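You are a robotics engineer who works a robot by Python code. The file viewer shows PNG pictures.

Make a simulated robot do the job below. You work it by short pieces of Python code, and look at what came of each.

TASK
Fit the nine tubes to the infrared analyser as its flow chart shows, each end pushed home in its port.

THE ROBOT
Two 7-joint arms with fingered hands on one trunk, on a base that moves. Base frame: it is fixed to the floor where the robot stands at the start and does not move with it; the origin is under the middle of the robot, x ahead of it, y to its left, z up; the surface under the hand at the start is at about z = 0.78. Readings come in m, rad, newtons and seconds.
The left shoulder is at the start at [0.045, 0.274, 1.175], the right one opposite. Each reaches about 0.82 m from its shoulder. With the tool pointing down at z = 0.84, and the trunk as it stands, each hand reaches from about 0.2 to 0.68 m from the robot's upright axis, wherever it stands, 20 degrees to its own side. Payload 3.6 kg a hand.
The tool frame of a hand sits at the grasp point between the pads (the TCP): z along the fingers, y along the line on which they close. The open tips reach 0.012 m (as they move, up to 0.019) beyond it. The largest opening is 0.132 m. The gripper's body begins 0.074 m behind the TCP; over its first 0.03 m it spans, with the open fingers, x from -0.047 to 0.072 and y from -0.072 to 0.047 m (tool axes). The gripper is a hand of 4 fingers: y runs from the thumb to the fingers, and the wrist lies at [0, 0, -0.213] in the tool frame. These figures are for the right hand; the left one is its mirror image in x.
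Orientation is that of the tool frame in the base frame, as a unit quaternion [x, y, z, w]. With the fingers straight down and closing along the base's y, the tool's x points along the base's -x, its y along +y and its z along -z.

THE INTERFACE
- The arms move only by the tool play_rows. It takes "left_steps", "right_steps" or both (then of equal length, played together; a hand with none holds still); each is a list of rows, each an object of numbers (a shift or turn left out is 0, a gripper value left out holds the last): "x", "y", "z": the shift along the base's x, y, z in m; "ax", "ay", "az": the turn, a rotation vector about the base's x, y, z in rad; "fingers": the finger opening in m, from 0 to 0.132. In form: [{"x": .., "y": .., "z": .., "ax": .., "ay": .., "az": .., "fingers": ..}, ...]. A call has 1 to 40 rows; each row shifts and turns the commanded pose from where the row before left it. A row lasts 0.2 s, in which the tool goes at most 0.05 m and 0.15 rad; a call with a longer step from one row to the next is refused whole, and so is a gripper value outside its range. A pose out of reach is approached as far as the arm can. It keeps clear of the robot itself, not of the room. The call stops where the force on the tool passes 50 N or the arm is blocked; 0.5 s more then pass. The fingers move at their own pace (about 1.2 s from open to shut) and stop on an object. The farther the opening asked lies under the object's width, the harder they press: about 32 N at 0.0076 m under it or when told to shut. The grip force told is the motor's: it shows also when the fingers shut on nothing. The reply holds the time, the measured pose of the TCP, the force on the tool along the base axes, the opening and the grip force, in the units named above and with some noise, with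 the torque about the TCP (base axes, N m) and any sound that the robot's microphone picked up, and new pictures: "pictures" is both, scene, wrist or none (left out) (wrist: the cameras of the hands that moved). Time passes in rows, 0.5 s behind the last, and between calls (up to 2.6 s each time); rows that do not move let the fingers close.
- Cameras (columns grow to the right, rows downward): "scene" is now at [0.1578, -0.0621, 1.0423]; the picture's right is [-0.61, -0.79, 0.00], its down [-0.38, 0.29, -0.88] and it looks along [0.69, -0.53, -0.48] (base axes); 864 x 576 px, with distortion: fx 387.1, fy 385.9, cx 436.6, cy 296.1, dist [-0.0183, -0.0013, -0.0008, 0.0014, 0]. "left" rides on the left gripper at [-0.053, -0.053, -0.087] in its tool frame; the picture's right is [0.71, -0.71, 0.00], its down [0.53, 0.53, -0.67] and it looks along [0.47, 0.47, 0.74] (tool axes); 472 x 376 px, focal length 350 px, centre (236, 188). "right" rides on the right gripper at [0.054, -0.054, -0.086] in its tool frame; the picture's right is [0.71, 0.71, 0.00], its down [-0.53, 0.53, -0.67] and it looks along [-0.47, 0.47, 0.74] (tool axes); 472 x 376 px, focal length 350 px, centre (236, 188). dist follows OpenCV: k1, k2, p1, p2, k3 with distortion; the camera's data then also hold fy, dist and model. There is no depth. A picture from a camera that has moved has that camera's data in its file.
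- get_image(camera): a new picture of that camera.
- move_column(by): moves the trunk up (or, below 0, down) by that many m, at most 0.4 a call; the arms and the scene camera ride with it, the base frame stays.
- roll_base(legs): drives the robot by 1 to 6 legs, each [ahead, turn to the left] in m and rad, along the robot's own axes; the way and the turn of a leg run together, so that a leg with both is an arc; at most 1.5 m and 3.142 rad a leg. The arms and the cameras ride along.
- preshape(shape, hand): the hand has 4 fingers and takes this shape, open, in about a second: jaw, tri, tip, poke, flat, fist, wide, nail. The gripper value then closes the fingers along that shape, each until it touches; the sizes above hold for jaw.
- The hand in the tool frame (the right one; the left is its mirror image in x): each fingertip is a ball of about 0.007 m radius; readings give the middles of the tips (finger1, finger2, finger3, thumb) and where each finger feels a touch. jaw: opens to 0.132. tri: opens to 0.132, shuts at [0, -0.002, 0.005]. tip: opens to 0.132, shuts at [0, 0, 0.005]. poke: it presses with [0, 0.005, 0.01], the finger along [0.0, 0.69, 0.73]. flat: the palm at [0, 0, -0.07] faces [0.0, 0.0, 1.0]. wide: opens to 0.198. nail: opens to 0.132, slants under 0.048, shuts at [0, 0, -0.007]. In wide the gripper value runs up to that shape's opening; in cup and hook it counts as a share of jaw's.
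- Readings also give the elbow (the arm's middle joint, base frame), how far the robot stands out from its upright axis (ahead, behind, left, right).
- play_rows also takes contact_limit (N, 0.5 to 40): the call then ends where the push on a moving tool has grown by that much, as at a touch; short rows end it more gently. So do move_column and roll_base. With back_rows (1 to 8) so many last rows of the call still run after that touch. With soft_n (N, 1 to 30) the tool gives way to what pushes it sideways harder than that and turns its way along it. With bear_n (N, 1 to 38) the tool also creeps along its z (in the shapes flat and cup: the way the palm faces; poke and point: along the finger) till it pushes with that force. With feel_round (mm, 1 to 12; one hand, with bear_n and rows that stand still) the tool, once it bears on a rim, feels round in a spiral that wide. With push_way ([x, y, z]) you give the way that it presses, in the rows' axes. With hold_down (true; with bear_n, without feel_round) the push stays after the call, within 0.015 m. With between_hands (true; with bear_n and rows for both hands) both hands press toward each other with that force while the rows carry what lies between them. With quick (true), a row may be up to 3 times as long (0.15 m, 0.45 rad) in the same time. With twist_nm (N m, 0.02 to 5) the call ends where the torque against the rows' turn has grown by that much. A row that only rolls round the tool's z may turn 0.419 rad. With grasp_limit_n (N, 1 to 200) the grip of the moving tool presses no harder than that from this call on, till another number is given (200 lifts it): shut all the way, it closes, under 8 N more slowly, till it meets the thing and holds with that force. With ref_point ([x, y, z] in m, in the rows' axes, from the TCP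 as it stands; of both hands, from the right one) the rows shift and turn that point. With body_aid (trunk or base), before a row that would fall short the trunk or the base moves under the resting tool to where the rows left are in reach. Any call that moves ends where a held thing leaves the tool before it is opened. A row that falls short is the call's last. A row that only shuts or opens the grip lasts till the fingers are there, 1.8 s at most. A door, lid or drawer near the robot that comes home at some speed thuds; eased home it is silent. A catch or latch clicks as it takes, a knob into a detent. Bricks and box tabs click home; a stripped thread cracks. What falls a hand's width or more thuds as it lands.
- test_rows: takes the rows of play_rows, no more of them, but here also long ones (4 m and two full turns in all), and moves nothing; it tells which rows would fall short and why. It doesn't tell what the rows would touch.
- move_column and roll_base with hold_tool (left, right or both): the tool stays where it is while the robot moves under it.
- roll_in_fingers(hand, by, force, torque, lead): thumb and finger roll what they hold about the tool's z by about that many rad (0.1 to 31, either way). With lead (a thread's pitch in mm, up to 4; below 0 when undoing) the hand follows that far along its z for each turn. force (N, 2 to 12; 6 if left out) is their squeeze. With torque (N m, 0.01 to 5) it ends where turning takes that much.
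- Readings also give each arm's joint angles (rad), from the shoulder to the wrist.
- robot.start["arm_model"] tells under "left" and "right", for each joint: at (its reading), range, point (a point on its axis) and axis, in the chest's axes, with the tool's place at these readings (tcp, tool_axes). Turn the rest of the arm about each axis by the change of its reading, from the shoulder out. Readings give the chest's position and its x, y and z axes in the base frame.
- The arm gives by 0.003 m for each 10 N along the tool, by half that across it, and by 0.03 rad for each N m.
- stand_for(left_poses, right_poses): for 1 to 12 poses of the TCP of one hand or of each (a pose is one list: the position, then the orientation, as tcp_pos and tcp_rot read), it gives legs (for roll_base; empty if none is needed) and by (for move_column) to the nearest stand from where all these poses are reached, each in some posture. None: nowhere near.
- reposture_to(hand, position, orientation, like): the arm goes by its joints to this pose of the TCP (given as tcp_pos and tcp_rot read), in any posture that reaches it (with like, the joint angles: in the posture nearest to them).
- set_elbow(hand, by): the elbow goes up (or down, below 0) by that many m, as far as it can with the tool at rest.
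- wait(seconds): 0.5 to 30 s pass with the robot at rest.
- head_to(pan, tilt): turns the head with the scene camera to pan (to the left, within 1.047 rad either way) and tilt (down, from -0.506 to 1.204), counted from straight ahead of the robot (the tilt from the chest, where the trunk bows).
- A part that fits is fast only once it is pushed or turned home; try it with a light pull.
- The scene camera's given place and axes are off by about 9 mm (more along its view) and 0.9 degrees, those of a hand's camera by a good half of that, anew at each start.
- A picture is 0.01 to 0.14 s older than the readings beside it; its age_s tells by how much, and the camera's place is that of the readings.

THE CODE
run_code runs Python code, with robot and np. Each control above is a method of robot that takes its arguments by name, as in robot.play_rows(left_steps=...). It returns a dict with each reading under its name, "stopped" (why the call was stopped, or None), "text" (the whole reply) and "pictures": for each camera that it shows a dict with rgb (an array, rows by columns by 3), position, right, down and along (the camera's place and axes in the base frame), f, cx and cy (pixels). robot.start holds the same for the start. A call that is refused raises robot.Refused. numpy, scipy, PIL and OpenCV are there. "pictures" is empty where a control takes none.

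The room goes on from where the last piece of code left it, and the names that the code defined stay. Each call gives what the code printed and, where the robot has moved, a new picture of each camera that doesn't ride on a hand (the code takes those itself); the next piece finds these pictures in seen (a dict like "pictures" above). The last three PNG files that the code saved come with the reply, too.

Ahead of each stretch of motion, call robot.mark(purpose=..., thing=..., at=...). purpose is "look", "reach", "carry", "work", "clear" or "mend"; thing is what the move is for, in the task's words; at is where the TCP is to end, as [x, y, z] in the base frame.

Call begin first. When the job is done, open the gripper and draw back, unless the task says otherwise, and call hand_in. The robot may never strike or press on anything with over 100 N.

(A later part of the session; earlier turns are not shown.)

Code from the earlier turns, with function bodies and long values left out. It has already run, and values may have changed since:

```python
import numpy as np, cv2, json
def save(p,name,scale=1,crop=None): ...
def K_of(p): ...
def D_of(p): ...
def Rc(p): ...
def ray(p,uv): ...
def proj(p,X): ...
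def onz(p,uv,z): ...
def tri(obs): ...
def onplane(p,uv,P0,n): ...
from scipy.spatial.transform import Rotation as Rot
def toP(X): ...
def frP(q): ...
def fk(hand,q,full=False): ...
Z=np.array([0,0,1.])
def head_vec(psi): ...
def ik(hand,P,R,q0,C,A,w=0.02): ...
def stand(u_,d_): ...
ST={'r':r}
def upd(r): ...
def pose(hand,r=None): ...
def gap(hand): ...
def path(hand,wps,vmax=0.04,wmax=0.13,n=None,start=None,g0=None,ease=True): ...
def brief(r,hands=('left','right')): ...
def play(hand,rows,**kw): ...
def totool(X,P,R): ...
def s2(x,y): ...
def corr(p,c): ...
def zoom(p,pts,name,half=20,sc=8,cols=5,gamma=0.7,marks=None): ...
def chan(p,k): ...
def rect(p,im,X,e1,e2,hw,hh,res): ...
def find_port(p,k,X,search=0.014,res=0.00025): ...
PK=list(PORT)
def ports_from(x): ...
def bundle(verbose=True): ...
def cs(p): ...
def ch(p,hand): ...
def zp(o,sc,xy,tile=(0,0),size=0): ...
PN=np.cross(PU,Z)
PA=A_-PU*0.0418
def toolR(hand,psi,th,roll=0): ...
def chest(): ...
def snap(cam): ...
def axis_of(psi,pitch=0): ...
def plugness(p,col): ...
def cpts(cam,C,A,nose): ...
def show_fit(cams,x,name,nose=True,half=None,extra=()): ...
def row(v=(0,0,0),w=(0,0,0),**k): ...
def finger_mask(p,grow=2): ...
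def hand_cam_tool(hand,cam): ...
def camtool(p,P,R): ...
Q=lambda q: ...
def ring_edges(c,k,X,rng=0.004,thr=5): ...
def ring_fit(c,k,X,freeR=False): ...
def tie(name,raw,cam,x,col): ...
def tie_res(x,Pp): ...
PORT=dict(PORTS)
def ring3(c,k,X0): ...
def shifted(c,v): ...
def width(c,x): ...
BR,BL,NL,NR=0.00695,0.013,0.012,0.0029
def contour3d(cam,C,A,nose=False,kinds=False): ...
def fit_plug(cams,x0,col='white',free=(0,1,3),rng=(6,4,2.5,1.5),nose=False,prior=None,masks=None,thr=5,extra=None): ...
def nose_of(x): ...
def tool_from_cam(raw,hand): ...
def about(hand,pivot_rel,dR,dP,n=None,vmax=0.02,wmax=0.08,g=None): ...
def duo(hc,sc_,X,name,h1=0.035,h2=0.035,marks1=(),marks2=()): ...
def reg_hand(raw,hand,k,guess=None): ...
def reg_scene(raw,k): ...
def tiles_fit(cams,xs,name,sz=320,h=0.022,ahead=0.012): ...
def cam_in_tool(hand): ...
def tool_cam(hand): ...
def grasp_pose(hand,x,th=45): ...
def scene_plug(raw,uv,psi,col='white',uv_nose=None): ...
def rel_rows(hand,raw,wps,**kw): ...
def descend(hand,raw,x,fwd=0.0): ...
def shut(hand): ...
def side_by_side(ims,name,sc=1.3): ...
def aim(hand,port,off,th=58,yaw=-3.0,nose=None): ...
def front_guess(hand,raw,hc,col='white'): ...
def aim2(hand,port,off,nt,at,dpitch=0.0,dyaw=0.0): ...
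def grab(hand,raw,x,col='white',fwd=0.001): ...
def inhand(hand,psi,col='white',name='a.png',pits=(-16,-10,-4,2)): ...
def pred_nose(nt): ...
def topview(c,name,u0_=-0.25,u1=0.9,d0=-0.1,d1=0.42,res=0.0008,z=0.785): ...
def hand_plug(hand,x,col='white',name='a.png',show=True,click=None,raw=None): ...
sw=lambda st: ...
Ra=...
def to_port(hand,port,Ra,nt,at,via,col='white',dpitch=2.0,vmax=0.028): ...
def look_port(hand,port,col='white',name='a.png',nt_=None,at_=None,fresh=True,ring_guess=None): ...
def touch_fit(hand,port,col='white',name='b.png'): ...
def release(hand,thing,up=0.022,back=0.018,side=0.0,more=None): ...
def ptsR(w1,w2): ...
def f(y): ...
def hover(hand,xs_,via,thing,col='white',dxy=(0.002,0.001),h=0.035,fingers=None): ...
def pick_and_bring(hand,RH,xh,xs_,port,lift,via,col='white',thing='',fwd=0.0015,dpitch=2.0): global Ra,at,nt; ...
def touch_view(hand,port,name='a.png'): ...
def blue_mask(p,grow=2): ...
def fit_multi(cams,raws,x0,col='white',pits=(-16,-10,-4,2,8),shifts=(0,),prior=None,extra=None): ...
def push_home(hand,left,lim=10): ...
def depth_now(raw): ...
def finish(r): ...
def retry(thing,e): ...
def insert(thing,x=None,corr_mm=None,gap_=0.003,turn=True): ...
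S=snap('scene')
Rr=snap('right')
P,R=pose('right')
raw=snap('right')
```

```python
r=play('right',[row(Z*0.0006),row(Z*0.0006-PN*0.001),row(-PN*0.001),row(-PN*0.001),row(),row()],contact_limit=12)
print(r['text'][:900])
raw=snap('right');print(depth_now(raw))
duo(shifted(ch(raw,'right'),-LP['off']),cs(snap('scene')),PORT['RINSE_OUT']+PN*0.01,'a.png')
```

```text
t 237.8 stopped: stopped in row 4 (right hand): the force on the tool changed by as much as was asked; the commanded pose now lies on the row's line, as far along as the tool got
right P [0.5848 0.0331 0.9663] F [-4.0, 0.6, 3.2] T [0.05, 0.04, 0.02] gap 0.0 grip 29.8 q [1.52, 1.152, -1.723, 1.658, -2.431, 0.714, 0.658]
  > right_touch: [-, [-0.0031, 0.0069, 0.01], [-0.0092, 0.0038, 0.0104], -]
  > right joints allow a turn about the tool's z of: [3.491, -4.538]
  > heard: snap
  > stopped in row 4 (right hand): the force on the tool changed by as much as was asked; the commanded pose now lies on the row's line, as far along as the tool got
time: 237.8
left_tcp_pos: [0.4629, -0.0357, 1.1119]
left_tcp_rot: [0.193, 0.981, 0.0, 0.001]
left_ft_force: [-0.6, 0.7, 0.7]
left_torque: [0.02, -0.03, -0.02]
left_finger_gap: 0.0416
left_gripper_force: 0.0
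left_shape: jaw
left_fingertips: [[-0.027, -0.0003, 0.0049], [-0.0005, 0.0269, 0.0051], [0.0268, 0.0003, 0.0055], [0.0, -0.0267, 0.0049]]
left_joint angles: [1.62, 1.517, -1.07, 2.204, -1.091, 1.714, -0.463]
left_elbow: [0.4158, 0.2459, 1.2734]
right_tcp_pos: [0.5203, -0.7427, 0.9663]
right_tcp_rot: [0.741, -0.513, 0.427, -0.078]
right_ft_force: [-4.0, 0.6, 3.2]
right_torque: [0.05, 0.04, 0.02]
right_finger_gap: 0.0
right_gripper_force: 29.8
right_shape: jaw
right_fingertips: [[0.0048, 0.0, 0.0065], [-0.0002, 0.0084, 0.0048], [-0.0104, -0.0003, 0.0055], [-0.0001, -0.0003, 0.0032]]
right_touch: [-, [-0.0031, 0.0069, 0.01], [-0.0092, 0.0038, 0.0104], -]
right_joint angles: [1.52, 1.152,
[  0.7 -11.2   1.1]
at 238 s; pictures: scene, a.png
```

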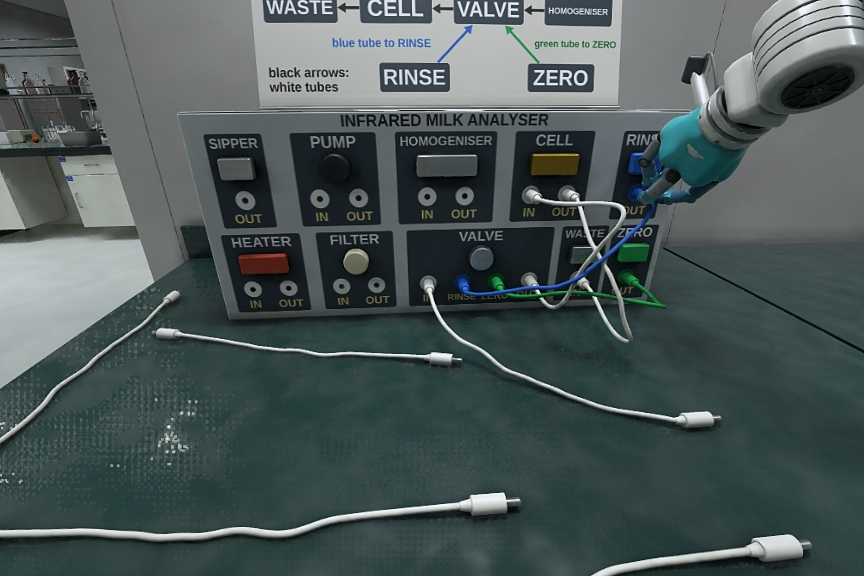

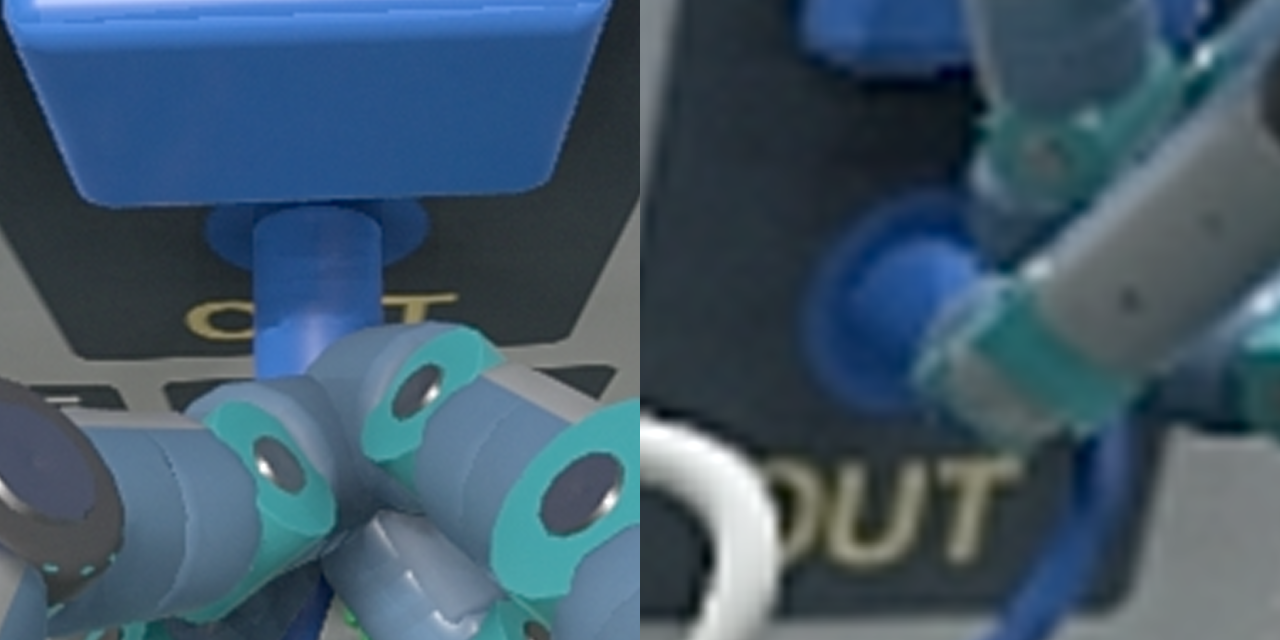

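```python
S=snap('scene');xs_=scene_plug(S,(697,420),-90,uv_nose=(721,419))
r=release('right','blue tube at RINSE OUT',up=0.014,back=0.028)
xh,RH=hover('right',xs_,[([0.575,0.11,0.985],-10,50),([0.54,0.21,0.91],-65,46)],'free end of the VALVE IN tube')
```

```text
scene plug [  0.5374   0.2545   0.7865 -91.4727   0.    ] {'n': [51], 'med': 0.19, 'score': 996}
t 239.3 stopped: None
right P [0.5858 0.0592 0.9802] F [-0.3, -0.2, -0.3] T [-0.01, -0.01, -0.01] gap 0.0228 grip 0.1 q [1.525, 1.232, -1.7, 1.798, -2.468, 0.775, 0.691]
  > right joints allow a turn about the tool's z of: [3.491, -4.363]
15 every row is in reach
t 242.8 stopped: None
right P [0.5221 0.2537 0.834 ] F [-0.6, -0.1, 0.2] T [0.01, -0.02, 0.01] gap 0.0227 grip 0.1 q [1.511, 0.586, -1.869, 1.627, -1.752, 1.735, 2.185]
  > right joints allow a turn about the tool's z of: [0.873, -5.061]
hand plug [  0.5355   0.2563   0.788  -90.266    0.    ] {'n': [48], 'med': 0.12, 'score': 982}
at 243 s; pictures: scene, a.png
```

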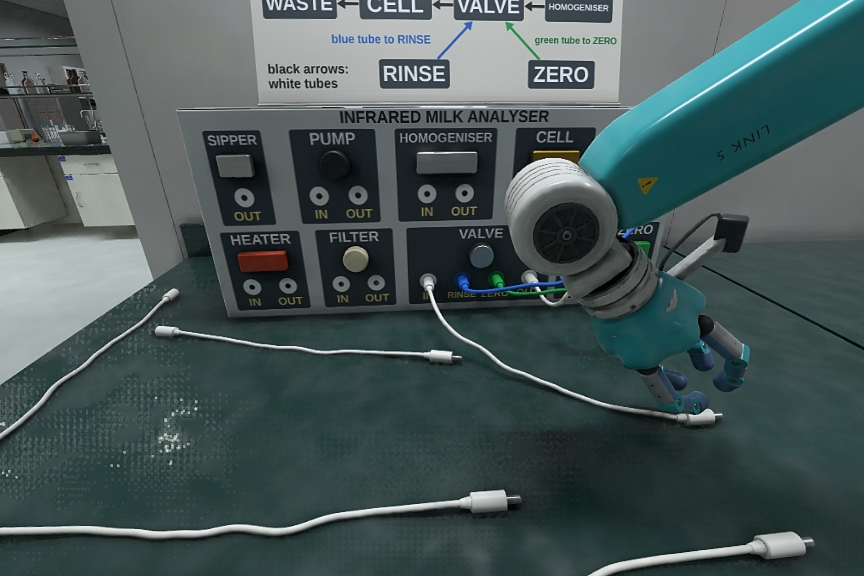

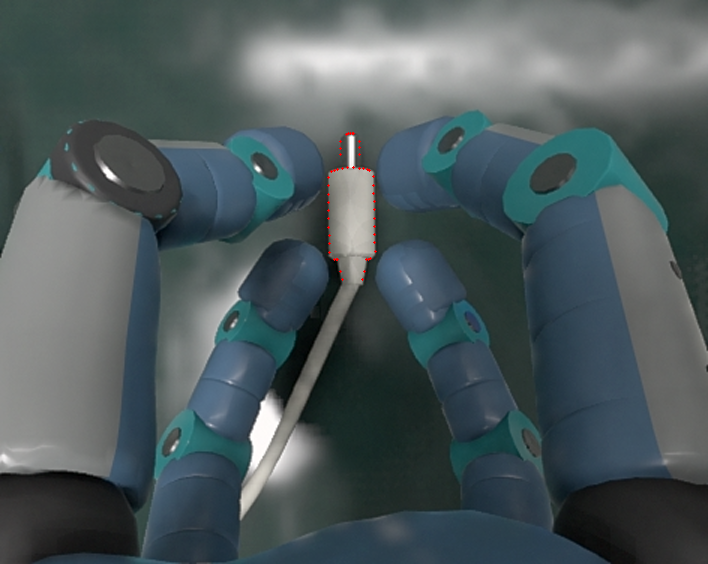

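```python
pick_and_bring('right',RH,xh,xs_,'HOM_OUT',[([0.49,0.225,0.85],-89,45),([0.45,0.195,0.89],-86,45)],[([0.39,0.13,0.955],-35,50)],thing='tube from VALVE IN to HOMOGENISER OUT',fwd=0.002)
```

```text
t 245.2 stopped: stopped in row 9 (right hand): the force on the tool changed by as much as was asked; the commanded pose now lies on the row's line, as far along as the tool got
right P [0.5192 0.2541 0.8005] F [-0.1, -0.3, 2.1] T [0.01, -0.02, 0.02] gap 0.0227 grip 0.1 q [1.452, 0.532, -1.892, 1.553, -1.801, 1.693, 2.173]
  > right_touch: [-, [-0.0039, 0.0218, 0.0082], [-0.022, 0.0041, 0.0091], -]
  > right joints allow a turn about the tool's z of: [0.873, -5.061]
  > stopped in row 9 (right hand): the force on the tool changed by as much as was asked; the commanded pose now lies on the row's line, as far along as the tool got
at touch [236.5 118.3] -90.4 {'n': [44], 'med': 0.11, 'score': 972} 0.9125
t 247.4 stopped: None
right P [0.5192 0.255  0.7995] F [-1.5, 1.1, 5.5] T [0.0, 0.02, 0.02] gap 0.0002 grip 5.0 q [1.45, 0.527, -1.894, 1.548, -1.801, 1.695, 2.173]
  > right_touch: [-, [-0.003, 0.0072, 0.0068], [-0.0082, 0.0032, 0.0068], -]
  > right joints allow a turn about the tool's z of: [0.873, -5.061]
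[[0.0066, 0.0004, 0.0055], [0.0004, 0.0101, 0.0053], [-0.0109, -0.0004, 0.0059], [-0.0001, -0.006, 0.0056]]
t 249.4 stopped: None
right P [0.4493 0.1914 0.8878] F [0.9, 1.1, -0.7] T [0.03, 0.04, 0.0] gap 0.0005 grip 4.9 q [1.665, 0.393, -1.859, 1.349, -1.655, 1.751, 1.963]
  > right_touch: [-, [-0.0021, 0.0076, 0.0072], [-0.007, 0.0029, 0.0074], -]
  > right joints allow a turn about the tool's z of: [1.047, -4.887]
[[0.0066, 0.0009, 0.0063], [0.0001, 0.0089, 0.0064], [-0.0105, 0.0001, 0.0058], [0.0002, -0.006, 0.0053]]
1066 [  0.4695   0.1895   0.8736 -84.9119  -3.4133] [29, 28] 0.24 -0.003
1011 [  0.4695   0.1895   0.8736 -84.8982  -3.6275] [28, 28] 0.25 -0.003
622 [  0.4688   0.1875   0.8787 -96.9602 -13.5969] [21, 27] 0.31 -0.003
nose [ 0.0145 -0.0147  0.0414] axis [ 0.4578 -0.4774  0.75  ] pinch height -0.0119 rel pitch -3.6
[-0.7975 50.5977] [0.3458 0.0547 0.9651]
15 every row is in reach
t 252.8 stopped: None
right P [0.3441 0.0554 0.9647] F [-0.6, -0.6, -0.1] T [0.0, 0.01, 0.01] gap 0.0 grip 17.3 q [1.852, 0.576, -1.95, 1.593, -2.299, 0.942, 1.077]
  > right_touch: [-, [-0.0034, 0.007, 0.009], [-0.0071, 0.0011, 0.0093], -]
  > right joints allow a turn about the tool's z of: [2.618, -4.538]
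[[0.0066, 0.0009, 0.0063], [0.0, 0.0076, 0.0053], [-0.0085, -0.0005, 0.0057], [0.0001, -0.0042, 0.005]]
ring [ 1.9 -1.6 -0.5] (45, 0.03)
638 [2.8 2.8] [33] 0.22 nose-port mm [-2.8 10.  -1.4]
537 [ 3. 14.] [33] 0.43 nose-port mm [-2.7 12.5  7.1]
425 [-2.3 13.3] [33] 0.59 nose-port mm [-1.  12.3  6.6]
predicted [-1.  10.7 -2.2]
at 253 s; pictures: scene, b.png, c.png, a.png
```

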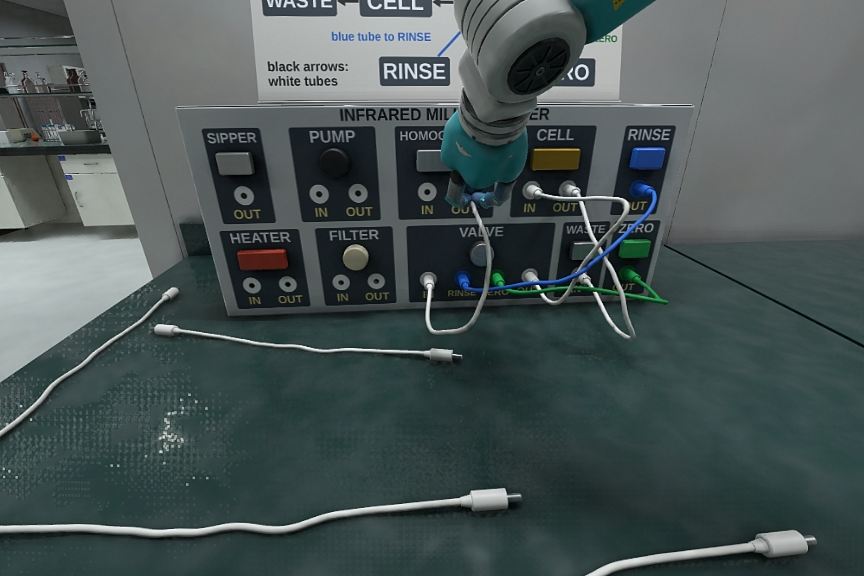

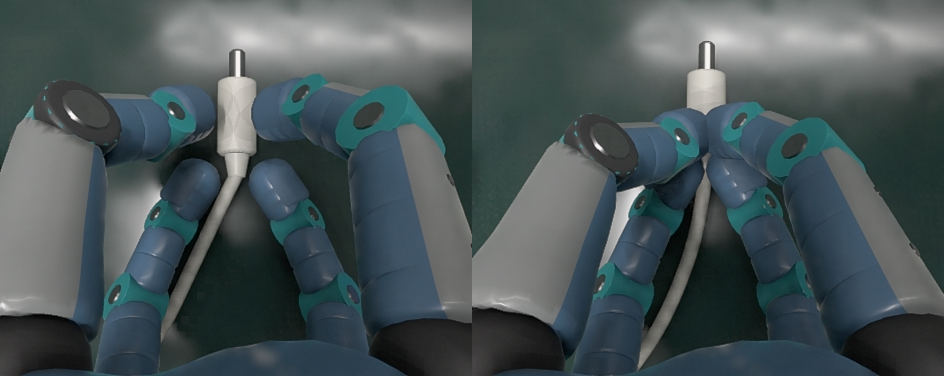

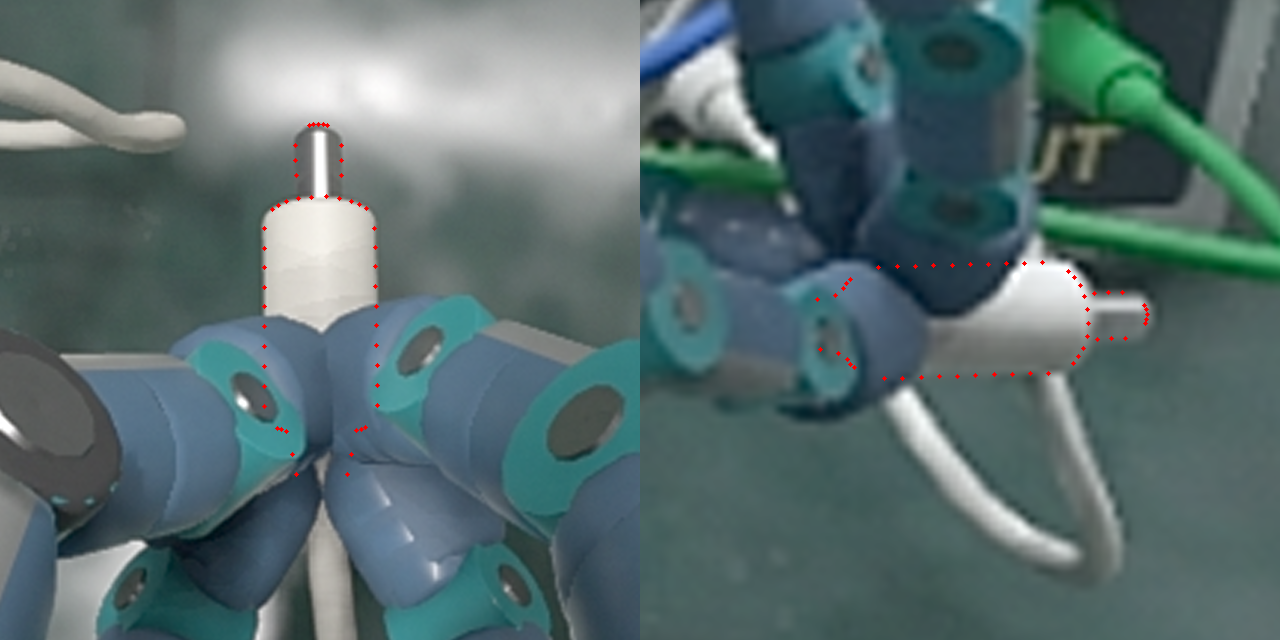

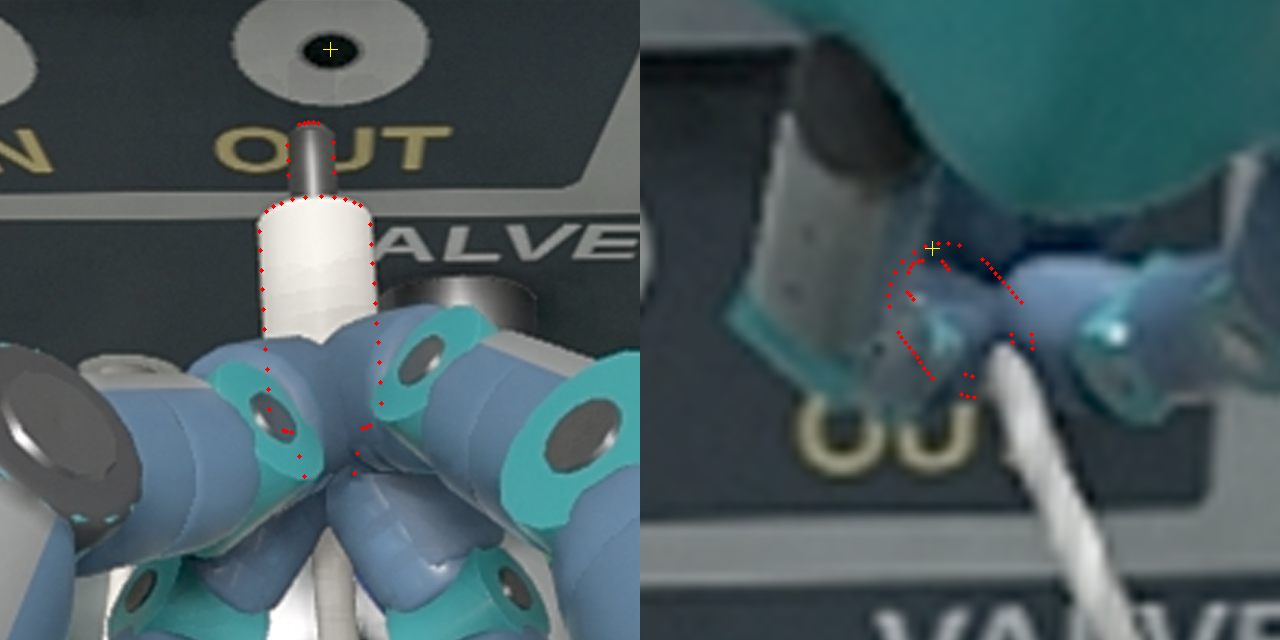

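```python
def cmp_inhand(R1,R2,name='a.png',box=(196,20,276,130),sc=7):
    ims=[cv2.resize(r['rgb'][box[1]:box[3],box[0]:box[2]],None,fx=sc,fy=sc,interpolation=cv2.INTER_CUBIC) for r in (R1,R2)]
    save(np.hstack(ims),name)
    for r in (R1,R2):
        g=r['rgb'].astype(float).min(2)
        out=[]
        for y in range(box[1]+30,box[3]-10,6):
            p=g[y,205:270];hi=np.percentile(p,80)
            dg=np.gradient(p);i0=np.argmax(dg);i1=np.argmin(dg)
            def sub(i,s):
                if i<1 or i>len(dg)-2: return i
                a,b,c=s*dg[i-1],s*dg[i],s*dg[i+1];return i+0.5*(a-c)/(a-2*b+c+1e-9)
            out.append((y,round(205+(sub(i0,1)+sub(i1,-1))/2,1),round(sub(i1,-1)-sub(i0,1),2)))
        print(out)
cmp_inhand(Ra,LP['raw'])
```

```text
[(50, np.float64(232.0), np.float64(3.83)), (56, np.float64(232.1), np.float64(3.94)), (62, np.float64(232.2), np.float64(4.13)), (68, np.float64(232.4), np.float64(4.44)), (74, np.float64(231.9), np.float64(33.74)), (80, np.float64(231.7), np.float64(37.67)), (86, np.float64(231.9), np.float64(37.69)), (92, np.float64(232.0), np.float64(37.89)), (98, np.float64(232.2), np.float64(37.96)), (104, np.float64(232.2), np.float64(38.1)), (110, np.float64(229.6), np.float64(17.14)), (116, np.float64(262.3), np.float64(-8.08))]
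[(50, np.float64(227.3), np.float64(3.06)), (56, np.float64(227.6), np.float64(3.17)), (62, np.float64(227.9), np.float64(2.89)), (68, np.float64(230.7), np.float64(18.17)), (74, np.float64(229.0), np.float64(37.37)), (80, np.float64(228.9), np.float64(38.2)), (86, np.float64(238.6), np.float64(57.01)), (92, np.float64(229.5), np.float64(38.62)), (98, np.float64(229.8), np.float64(38.75)), (104, np.float64(230.3), np.float64(38.66)), (110, np.float64(225.2), np.float64(28.01)), (116, np.float64(230.5), np.float64(2.81))]
at 253 s; pictures: a.png
```

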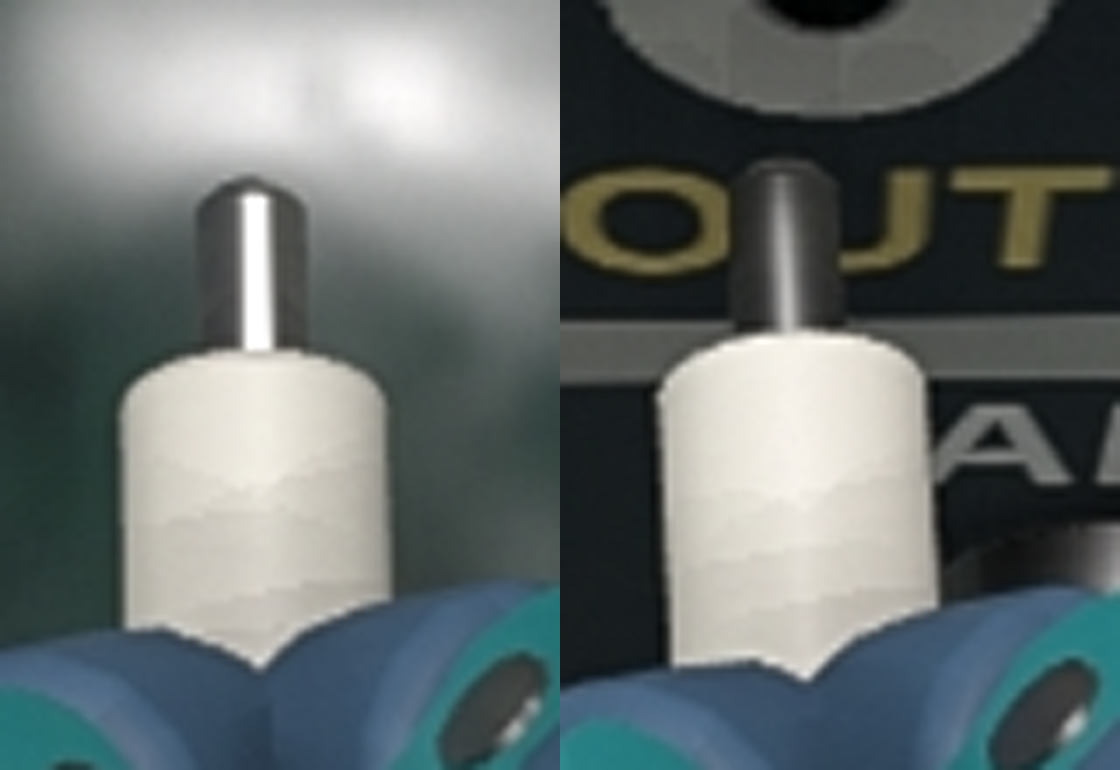

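```python
r=insert('tube end into HOMOGENISER OUT',corr_mm=[-2.8,10.1,-1.2])
```

```text
t 255.6 stopped: None
right P [0.3452 0.0323 0.9679] F [-6.8, -0.3, -1.3] T [-0.05, 0.06, 0.05] gap 0.0 grip 29.9 q [1.843, 0.531, -1.929, 1.433, -2.138, 0.913, 0.932]
  > right_touch: [-, [-0.0027, 0.0072, 0.0099], [-0.0064, 0.0026, 0.0098], -]
  > right joints allow a turn about the tool's z of: [2.793, -4.189]
  > heard: snap
nose (if fixed in hand) mm [ -0.4 -12.3  -1.1]
at 256 s; pictures: scene, a.png
```

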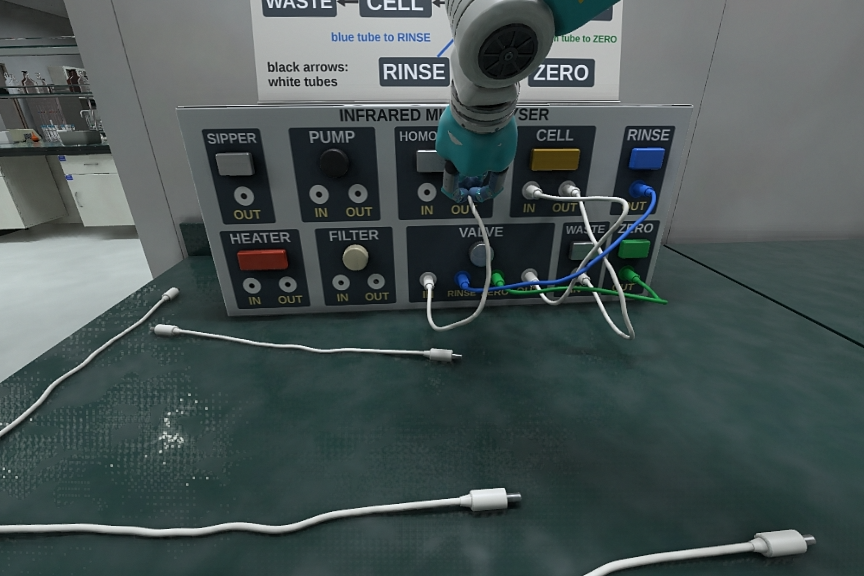

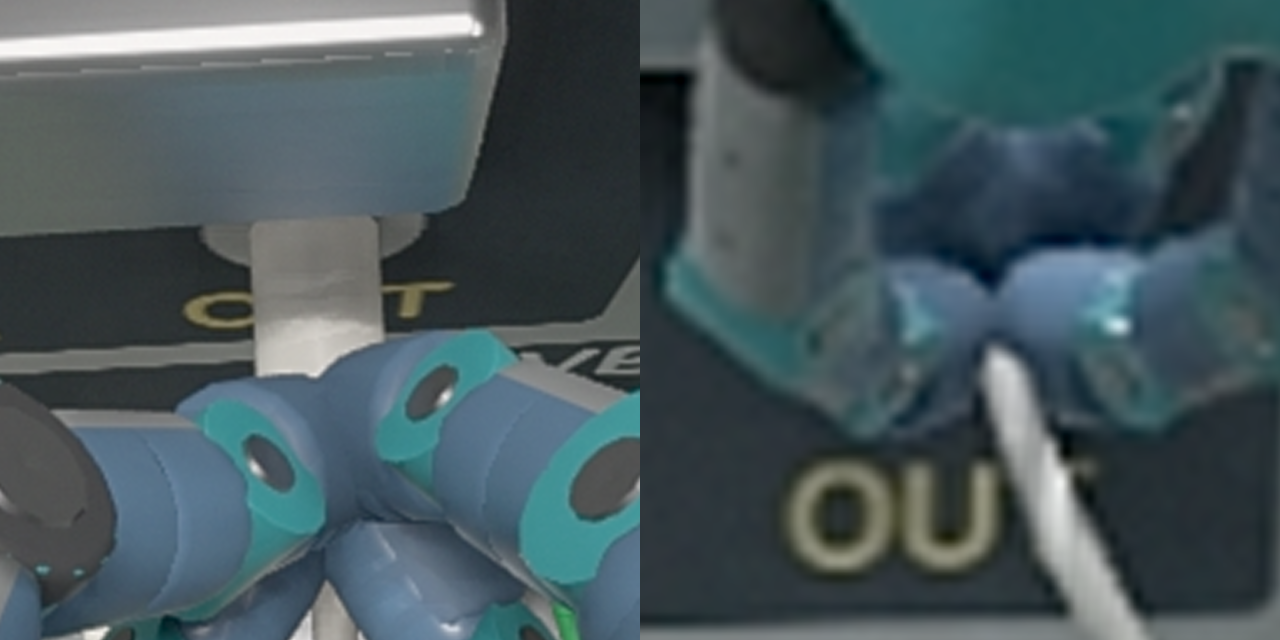

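```python
rr=ST['r'];print([k for k in rr.keys()])
C0=np.array(rr['chest position']);A0=np.array(rr['chest axes']).T
B0=np.r_[rr['robot x, y, heading'][:2],0];hd0=rr['robot x, y, heading'][2]
def chest(fw=0,yaw=0,dz=0,pre=0):
    Rz=Rot.from_rotvec([0,0,yaw]).as_matrix();h=hd0+pre
    B=B0+fw*np.array([np.cos(h),np.sin(h),0])
    return B+Rz@(C0-B0)+Z*dz,Rz@A0
def reach(hand,P,R,C,A):
    best=None
    seeds=[[1.7,0.6,-1.9,1.5,-1.9,1.3,s] for s in(-2,0,2)]+[[1.6,1.5,-1.07,2.2,-1.1,1.7,-0.46],[1.0,0.3,-1.0,1.0,-1.5,1.5,1.5],[1.0,0.3,-1.0,1.0,-1.5,1.5,-1.5]]
    for q0 in seeds:
        q,e=ik(hand,P,R,np.array(q0,float),C,A)
        if best is None or e<best[1]-1e-3: best=(q,e)
        if e<2e-3: break
    return best
def gp(hand,u,d,psi): return grasp_pose(hand,np.array([u,d,0.787,psi,0]))
def pp(hand,port): return PORT[port]+PN*0.031+Z*0.01,toolR(hand,0,52)
jobs=[('w5R','left',gp('left',.301,.129,-104)),('w5L','left',gp('left',-.06,.048,76)),('sidefar','left',gp('left',-.116,-.067,0)),
('near180','left',gp('left',-.118,.293,180)),('near131','left',gp('left',-.09,.27,131)),('near115','left',gp('left',-.07,.27,115)),('w1L','left',gp('left',-.056,.322,90)),
('w1R-110','left',gp('left',.31,.32,-110)),('w1R','right',gp('right',.32,.325,-90)),('w1R-110','right',gp('right',.31,.32,-110)),('w2L','left',gp('left',.13,.371,90)),('w2R-125','left',gp('left',.31,.26,-125)),('w2R-125','right',gp('right',.31,.26,-125)),
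('FO','left',pp('left','FIL_OUT')),('FI','left',pp('left','FIL_IN')),('HI','left',pp('left','HEAT_IN')),('HOMI','left',pp('left','HOM_IN')),('HOMI','right',pp('right','HOM_IN')),('PO','right',pp('right','PUMP_OUT')),('SIP','left',pp('left','SIP_OUT'))]
for st in[dict(),dict(fw=0.05),dict(fw=0.08),dict(dz=-0.1),dict(yaw=-0.17)]:
    C,A=chest(**st);print(st)
    for n,h,(P,R) in jobs:
        q,e=reach(h,P,R,C,A);print('  ',n,h,'OK ' if e<3e-3 else 'NO ',round(e,3),q.round(2))
```

```text
['stopped', 'text', 'time', 'left_tcp_pos', 'left_tcp_rot', 'left_ft_force', 'left_torque', 'left_finger_gap', 'left_gripper_force', 'left_shape', 'left_fingertips', 'left_joint angles', 'left_elbow', 'right_tcp_pos', 'right_tcp_rot', 'right_ft_force', 'right_torque', 'right_finger_gap', 'right_gripper_force', 'right_shape', 'right_fingertips', 'right_touch', 'right_joint angles', 'right_elbow', "right joints allow a turn about the tool's z of", 'trunk travel left (down, up)', 'robot x, y, heading', 'stands out', 'chest position', 'chest axes', 'head pan, tilt', 'heard', 'pictures']
{}
   w5R left NO  0.031 [ 1.31  0.03 -1.49  0.19 -0.65  1.17 -2.52]
   w5L left OK  0.0 [ 1.34  0.1  -1.87  0.23 -1.9   1.35  1.15]
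   sidefar left OK  0.0 [ 1.19  0.69 -1.55  0.71 -1.87  0.37 -0.18]
   near180 left OK  0.0 [ 1.31  0.79 -1.88  0.95 -0.97  1.69  2.62]
   near131 left OK  0.0 [ 1.5   0.59 -2.08  1.21 -1.27  1.59  2.31]
   near115 left OK  0.0 [ 1.52  0.56 -2.05  1.38 -1.45  1.58  2.29]
   w1L left OK  0.0 [ 1.43  0.64 -1.93  1.86 -1.83  1.71  2.4 ]
   w1R-110 left OK  0.0 [ 1.11  0.52 -1.42  1.57 -1.33  0.74 -1.75]
   w1R right OK  0.0 [ 1.51 -0.07 -1.82  1.16 -1.57  1.83  2.33]
   w1R-110 right OK  0.0 [ 1.48 -0.14 -1.8   0.83 -1.41  1.86  2.38]
   w2L left OK  0.0 [ 1.49  0.09 -1.83  1.54 -1.57  1.8   2.57]
   w2R-125 left OK  0.0 [ 1.17  0.3  -1.31  1.   -1.06  1.15 -2.32]
   w2R-125 right NO  0.122 [ 1.41 -0.3  -1.55  0.19 -1.68  1.89  2.13]
   FO left OK  0.0 [ 1.22  0.27 -1.35  1.14 -2.81  1.08  0.69]
   FI left OK  0.0 [ 1.19  0.42 -1.36  1.28 -2.81  1.07  0.7 ]
   HI left OK  0.0 [ 1.14  0.75 -1.4   1.48 -2.79  0.92  0.7 ]
   HOMI left OK  0.0 [ 1.54  0.17 -1.37  1.07 -2.52  1.2   0.65]
   HOMI right OK  0.0 [ 1.55  0.45 -1.49  1.37 -2.47  1.15  0.74]
   PO right OK  0.0 [ 1.5   0.14 -1.28  1.05 -2.59  1.22  0.59]
   SIP left OK  0.0 [ 1.45  0.86 -1.49  1.65 -2.5   1.03  0.69]
{'fw': 0.05}
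   w5R left OK  0.0 [ 1.16  0.32 -1.25  0.9  -1.1   0.99 -2.14]
   w5L left OK  0.0 [ 1.4   0.42 -1.84  0.97 -1.99  1.49  1.56]
   sidefar left OK  0.0 [ 1.04  0.88 -1.33  1.13 -2.36  0.54  0.17]
   near180 left OK  0.0 [ 1.36  0.94 -1.97  1.29 -0.95  1.54  2.73]
   near131 left OK  0.0 [ 1.59  0.63 -2.21  1.48 -1.21  1.45  2.45]
   near115 left OK  0.0 [ 1.57  0.6  -2.12  1.62 -1.42  1.5   2.46]
   w1L left OK  0.0 [ 1.42  0.64 -1.97  2.02 -1.83  1.72  2.57]
   w1R-110 left OK  0.0 [ 1.12  0.57 -1.51  1.77 -1.48  0.62 -1.54]
   w1R right OK  0.0 [ 1.55 -0.08 -1.85  1.34 -1.48  1.78  2.51]
   w1R-110 right OK  0.0 [ 1.54 -0.09 -1.85  1.1  -1.29  1.78  2.58]
   w2L left OK  0.0 [ 1.49  0.06 -1.85  1.67 -1.52  1.78  2.74]
   w2R-125 left OK  0.0 [ 1.11  0.4  -1.32  1.3  -1.17  1.04 -2.14]
   w2R-125 right OK  0.0 [ 1.43 -0.18 -1.74  0.54 -1.39  1.92  2.39]
   FO left OK  0.0 [ 1.29  0.35 -1.52  1.4  -2.78  1.21  0.9 ]
   FI left OK  0.0 [ 1.24  0.5  -1.5   1.53 -2.81  1.19  0.89]
   HI left OK  0.002 [ 1.56  0.76 -2.05  1.71 -2.81  0.91  1.33]
   HOMI left OK  0.0 [ 1.62  0.25 -1.51  1.34 -2.45  1.29  0.87]
   HOMI right OK  0.0 [ 1.57  0.51 -1.53  1.61 -2.49  1.27  0.88]
   PO right OK  0.0 [ 1.46  0.2  -1.28  1.32 -2.63  1.39  0.7 ]
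   SIP left OK  0.0 [ 1.34  0.93 -1.36  1.88 -2.58  1.19  0.71]
{'fw': 0.08}
   w5R left OK  0.0 [ 1.11  0.4  -1.25  1.12 -1.19  0.92 -2.01]
   w5L left OK  0.0 [ 1.39  0.5  -1.81  1.18 -2.04  1.56  1.67]
   sidefar left OK  0.0 [ 0.99  0.97 -1.31  1.32 -2.49  0.59  0.3 ]
   near180 left OK  0.0 [ 1.37  1.01 -2.    1.45 -0.96  1.46  2.79]
   near131 left OK  0.0 [ 1.62  0.65 -2.26  1.62 -1.21  1.38  2.53]
   near115 left OK  0.0 [ 1.59  0.61 -2.16  1.74 -1.42  1.46  2.56]
   w1L left OK  0.0 [ 1.39  0.63 -1.97  2.11 -1.84  1.75  2.67]
   w1R-110 left OK  0.0 [ 1.11  0.58 -1.54  1.87 -1.63  0.59 -1.38]
   w1R right OK  0.0 [ 1.53 -0.09 -1.83  1.43 -1.48  1.8   2.61]
   w1R-110 right OK  0.0 [ 1.61 -0.1  -1.93  1.23 -1.17  1.68  2.67]
   w2L left OK  0.0 [ 1.49  0.03 -1.86  1.74 -1.5   1.77  2.84]
   w2R-125 left OK  0.0 [ 1.11  0.44 -1.37  1.45 -1.21  0.96 -2.05]
   w2R-125 right OK  0.0 [ 1.5  -0.1  -1.86  0.83 -1.19  1.81  2.56]
   FO left OK  0.0 [ 1.27  0.38 -1.52  1.53 -2.81  1.3   0.95]
   FI left OK  0.0 [ 1.28  0.52 -1.58  1.65 -2.81  1.26  1.  ]
   HI left NO  0.023 [ 1.68  0.71 -2.22  1.82 -2.81  0.96  1.51]
   HOMI left OK  0.0 [ 1.63  0.27 -1.52  1.47 -2.46  1.37  0.95]
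   HOMI right OK  0.0 [ 1.59  0.53 -1.55  1.73 -2.5   1.34  0.97]
   PO right OK  0.0 [ 1.64  0.26 -1.53  1.45 -2.45  1.36  0.95]
   SIP left OK  0.0 [ 1.36  0.97 -1.42  2.   -2.6   1.24  0.8 ]
{'dz': -0.1}
   w5R left OK  0.0 [ 1.37  0.3  -1.24  0.72 -0.96  1.17 -2.15]
   w5L left OK  0.0 [ 1.56  0.41 -1.83  0.81 -1.88  1.54  1.33]
   sidefar left OK  0.0 [ 1.35  0.88 -1.57  1.   -1.9   0.54 -0.07]
   near180 left OK  0.0 [ 1.5   0.96 -1.88  1.19 -0.91  1.79  2.72]
   near131 left OK  0.0 [ 1.79  0.67 -2.22  1.41 -1.08  1.6   2.28]
   near115 left OK  0.0 [ 1.82  0.64 -2.17  1.57 -1.24  1.57  2.26]
   w1L left OK  0.0 [ 1.8   0.7  -2.05  2.04 -1.56  1.62  2.39]
   w1R-110 left OK  0.0 [ 1.31  0.63 -1.4   1.75 -1.23  0.76 -1.59]
   w1R right OK  0.0 [ 1.89  0.01 -1.9   1.36 -1.2   1.72  2.33]
   w1R-110 right OK  0.0 [ 1.84 -0.03 -1.94  1.09 -1.02  1.79  2.41]
   w2L left OK  0.0 [ 1.92  0.15 -1.92  1.72 -1.19  1.62  2.53]
   w2R-125 left OK  0.0 [ 1.32  0.43 -1.28  1.23 -1.    1.18 -2.13]
   w2R-125 right NO  0.01 [ 1.74 -0.27 -2.52  0.33 -0.53  1.96  2.08]
   FO left OK  0.0 [ 1.51  0.4  -1.5   1.32 -2.51  1.14  0.77]
   FI left OK  0.0 [ 1.31  0.51 -1.26  1.45 -2.65  1.22  0.6 ]
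   HI left OK  0.0 [ 1.37  0.88 -1.47  1.64 -2.56  1.    0.68]
   HOMI left OK  0.0 [ 1.7   0.24 -1.3   1.1  -2.36  1.29  0.55]
   HOMI right OK  0.0 [ 1.66  0.51 -1.35  1.4  -2.32  1.26  0.59]
   PO right OK  0.0 [ 1.74  0.23 -1.36  1.08 -2.3   1.25  0.57]
   SIP left OK  0.0 [ 1.58  0.93 -1.38  1.67 -2.28  1.12  0.52]
{'yaw': -0.17}
   w5R left OK  0.0 [ 1.13  0.5  -1.26  0.91 -0.99  0.97 -2.18]
   w5L left OK  0.0 [ 1.37  0.59 -1.87  0.97 -1.95  1.45  1.55]
   sidefar left OK  0.0 [ 0.97  1.03 -1.3   1.1  -2.3   0.48  0.16]
   near180 left OK  0.0 [ 1.27  1.1  -1.93  1.25 -0.94  1.55  2.69]
   near131 left OK  0.0 [ 1.55  0.8  -2.24  1.47 -1.19  1.42  2.42]
   near115 left OK  0.0 [ 1.55  0.77 -2.17  1.62 -1.4   1.46  2.43]
   w1L left OK  0.0 [ 1.39  0.82 -1.98  2.03 -1.83  1.68  2.56]
   w1R-110 left OK  0.0 [ 1.1   0.74 -1.5   1.78 -1.4   0.56 -1.59]
   w1R right OK  0.0 [ 1.52 -0.29 -1.8   0.9  -1.67  1.85  2.12]
   w1R-110 right NO  0.069 [ 1.41 -0.35 -1.57  0.57 -1.79  1.94  2.17]
   w2L left OK  0.0 [ 1.74  0.13 -2.13  1.7  -1.26  1.42  2.67]
   w2R-125 left OK  0.0 [ 1.14  0.59 -1.41  1.31 -1.    0.95 -2.22]
   w2R-125 right NO  0.296 [ 1.47 -0.35 -1.57  0.32 -1.68  1.76  2.15]
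   FO left OK  0.0 [ 1.18  0.53 -1.39  1.41 -2.81  1.21  0.85]
   FI left OK  0.0 [ 1.25  0.68 -1.56  1.54 -2.76  1.14  0.98]
   HI left NO  0.007 [ 1.43  0.97 -1.94  1.7  -2.81  0.9   1.23]
   HOMI left OK  0.0 [ 1.45  0.43 -1.34  1.37 -2.57  1.36  0.76]
   HOMI right OK  0.0 [ 1.47  0.15 -1.24  1.08 -2.58  1.11  0.45]
   PO right OK  0.0 [ 1.67 -0.16 -1.44  0.62 -2.34  0.96  0.48]
   SIP left OK  0.0 [ 1.26  1.12 -1.32  1.87 -2.56  1.16  0.71]
at 256 s; pictures: none, as the robot has not moved
```

```python
r=release('right','tube end in HOMOGENISER OUT',up=0.014,back=0.028,more=[(frP([0.40,0.13,1.02]),toolR('right',0,48),None),(frP([0.62,0.24,1.10]),toolR('right',0,35),None)])
S_hi=snap('scene');topview(cs(S_hi),'a.png',-0.25,0.65,-0.12,0.42)
X5R=scene_plug(S_hi,(441,354),-104,uv_nose=(461,356))
X5L=scene_plug(S_hi,(166,330),76,uv_nose=(153,328))
XSF=scene_plug(S_hi,(171,294),0)
X1R=scene_plug(S_hi,(488,499),-90,uv_nose=(520,497))
X2R=scene_plug(S_hi,(780,543),-90,uv_nose=(815,542))
```

```text
t 258.9 stopped: None
right P [0.6199 0.238  1.0998] F [-0.3, 0.1, 0.4] T [0.0, 0.02, 0.0] gap 0.0227 grip 0.1 q [2.276, 1.74, -2.066, 2.246, -1.679, 1.038, 0.168]
  > right joints allow a turn about the tool's z of: [2.793, -3.142]
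scene plug [   0.3012    0.1288    0.7865 -104.3384    0.    ] {'n': [49], 'med': 0.38, 'score': 875}
scene plug [-0.0652  0.0373  0.7865 73.0618  0.    ] {'n': [50], 'med': 0.52, 'score': 683}
scene plug [-0.1236 -0.0833  0.7865 -2.0639  0.    ] {'n': [45], 'med': 0.42, 'score': 813}
scene plug [  0.319    0.3252   0.7865 -90.7888   0.    ] {'n': [51], 'med': 0.11, 'score': 1098}
scene plug [  0.5082   0.3771   0.7865 -90.4761   0.    ] {'n': [49], 'med': 0.2, 'score': 1044}
at 259 s; pictures: scene, a.png
```

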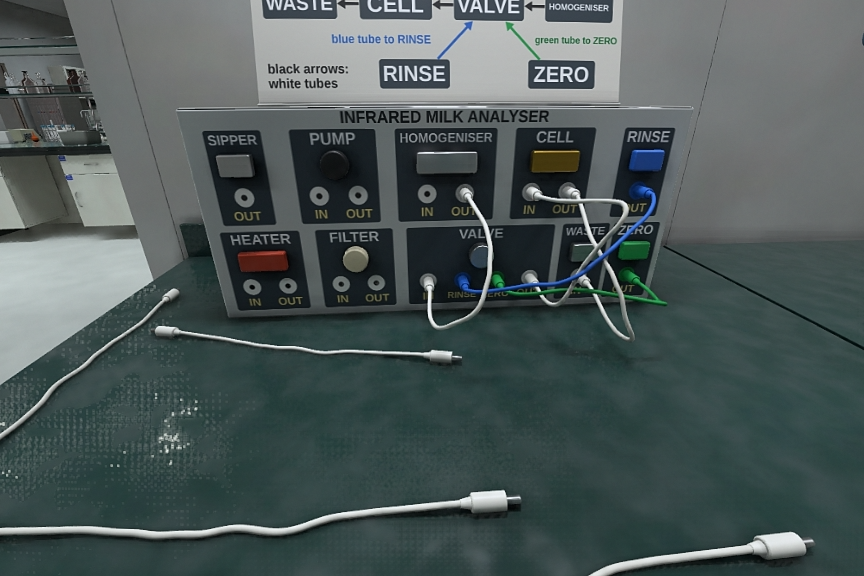

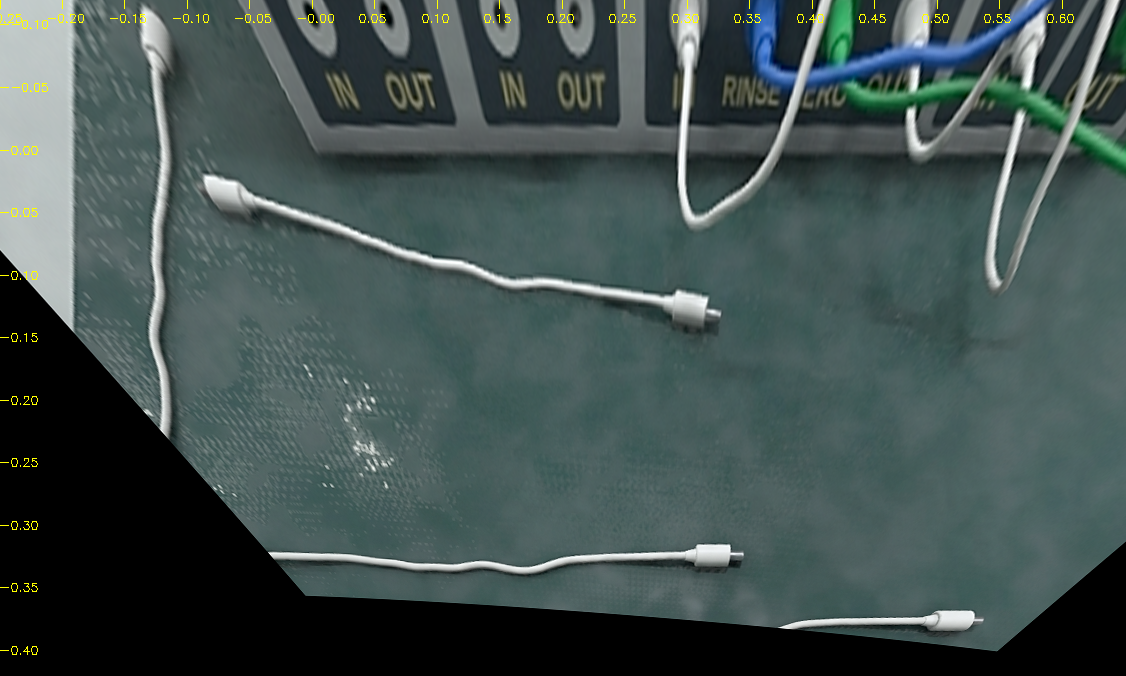

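```python
robot.mark(purpose="reach",thing="white tube nearest the analyser",at=(pose('left')[0]-Z*0.09).tolist())
r=upd(robot.move_column(by=-0.09));brief(r,('left','right'))
robot.mark(purpose="look",thing="tubes and ports of the left half",at=pose('left')[0].tolist())
r=upd(robot.head_to(pan=0.33,tilt=0.33))
S=snap('scene');c=cs(S);print(toP(c['position']))
c2,d=reg_scene(S,'FIL_IN');print(toP(PA+d)*1e3)
for kk in PK:
    uv,v=find_port(c,kk,PORT[kk],0.008)
    if uv is not None: print(kk,round(v,2),(toP(PA+onplane(c,uv,PORT[kk],PN)-PORT[kk])*1e3).round(1))
topview(c,'a.png',-0.25,0.65,-0.12,0.42)
```

```text
t 260.6 stopped: None
left P [-0.0503  0.3512  1.0221] F [-0.6, -0.5, 1.0] T [0.0, 0.04, -0.03] gap 0.0416 grip 0.0 q [1.3, 1.396, -0.579, 2.217, -1.122, 1.927, -0.34]
right P [0.6194 0.2379 1.0118] F [-0.1, 0.5, 0.3] T [0.02, -0.02, 0.03] gap 0.0227 grip 0.0 q [1.391, 1.775, -1.007, 2.274, -1.665, 1.215, 0.155]
[0.228  0.515  0.9696]
[-0.1383 -0.     -0.2518]
SIP_OUT 0.97 [-0.2 -0.  -0.3]
PUMP_IN 0.97 [-0.1  0.  -0.2]
PUMP_OUT 0.95 [-0.1  0.  -0.3]
HOM_IN 0.97 [-0.   0.  -0.2]
HOM_OUT 0.61 [ 0.2 -0.  -0.8]
CELL_IN 0.6 [ 0.8  0.  -0.4]
CELL_OUT 0.54 [ 0.7  0.  -0.5]
HEAT_IN 0.98 [-0.1 -0.  -0.3]
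HEAT_OUT 0.97 [-0.1  0.  -0.4]
FIL_IN 0.97 [-0.  -0.  -0.2]
FIL_OUT 0.96 [-0.2  0.  -0.3]
VAL_IN 0.62 [ 0.4  0.  -0.2]
VAL_RINSE 0.6 [ 1.1  0.  -2.5]
VAL_ZERO 0.4 [-0.3  0.  -1. ]
VAL_OUT 0.44 [5.2 0.  1.5]
WASTE_IN 0.41 [-0.6 -0.  -1.3]
at 262 s; pictures: scene, a.png
```

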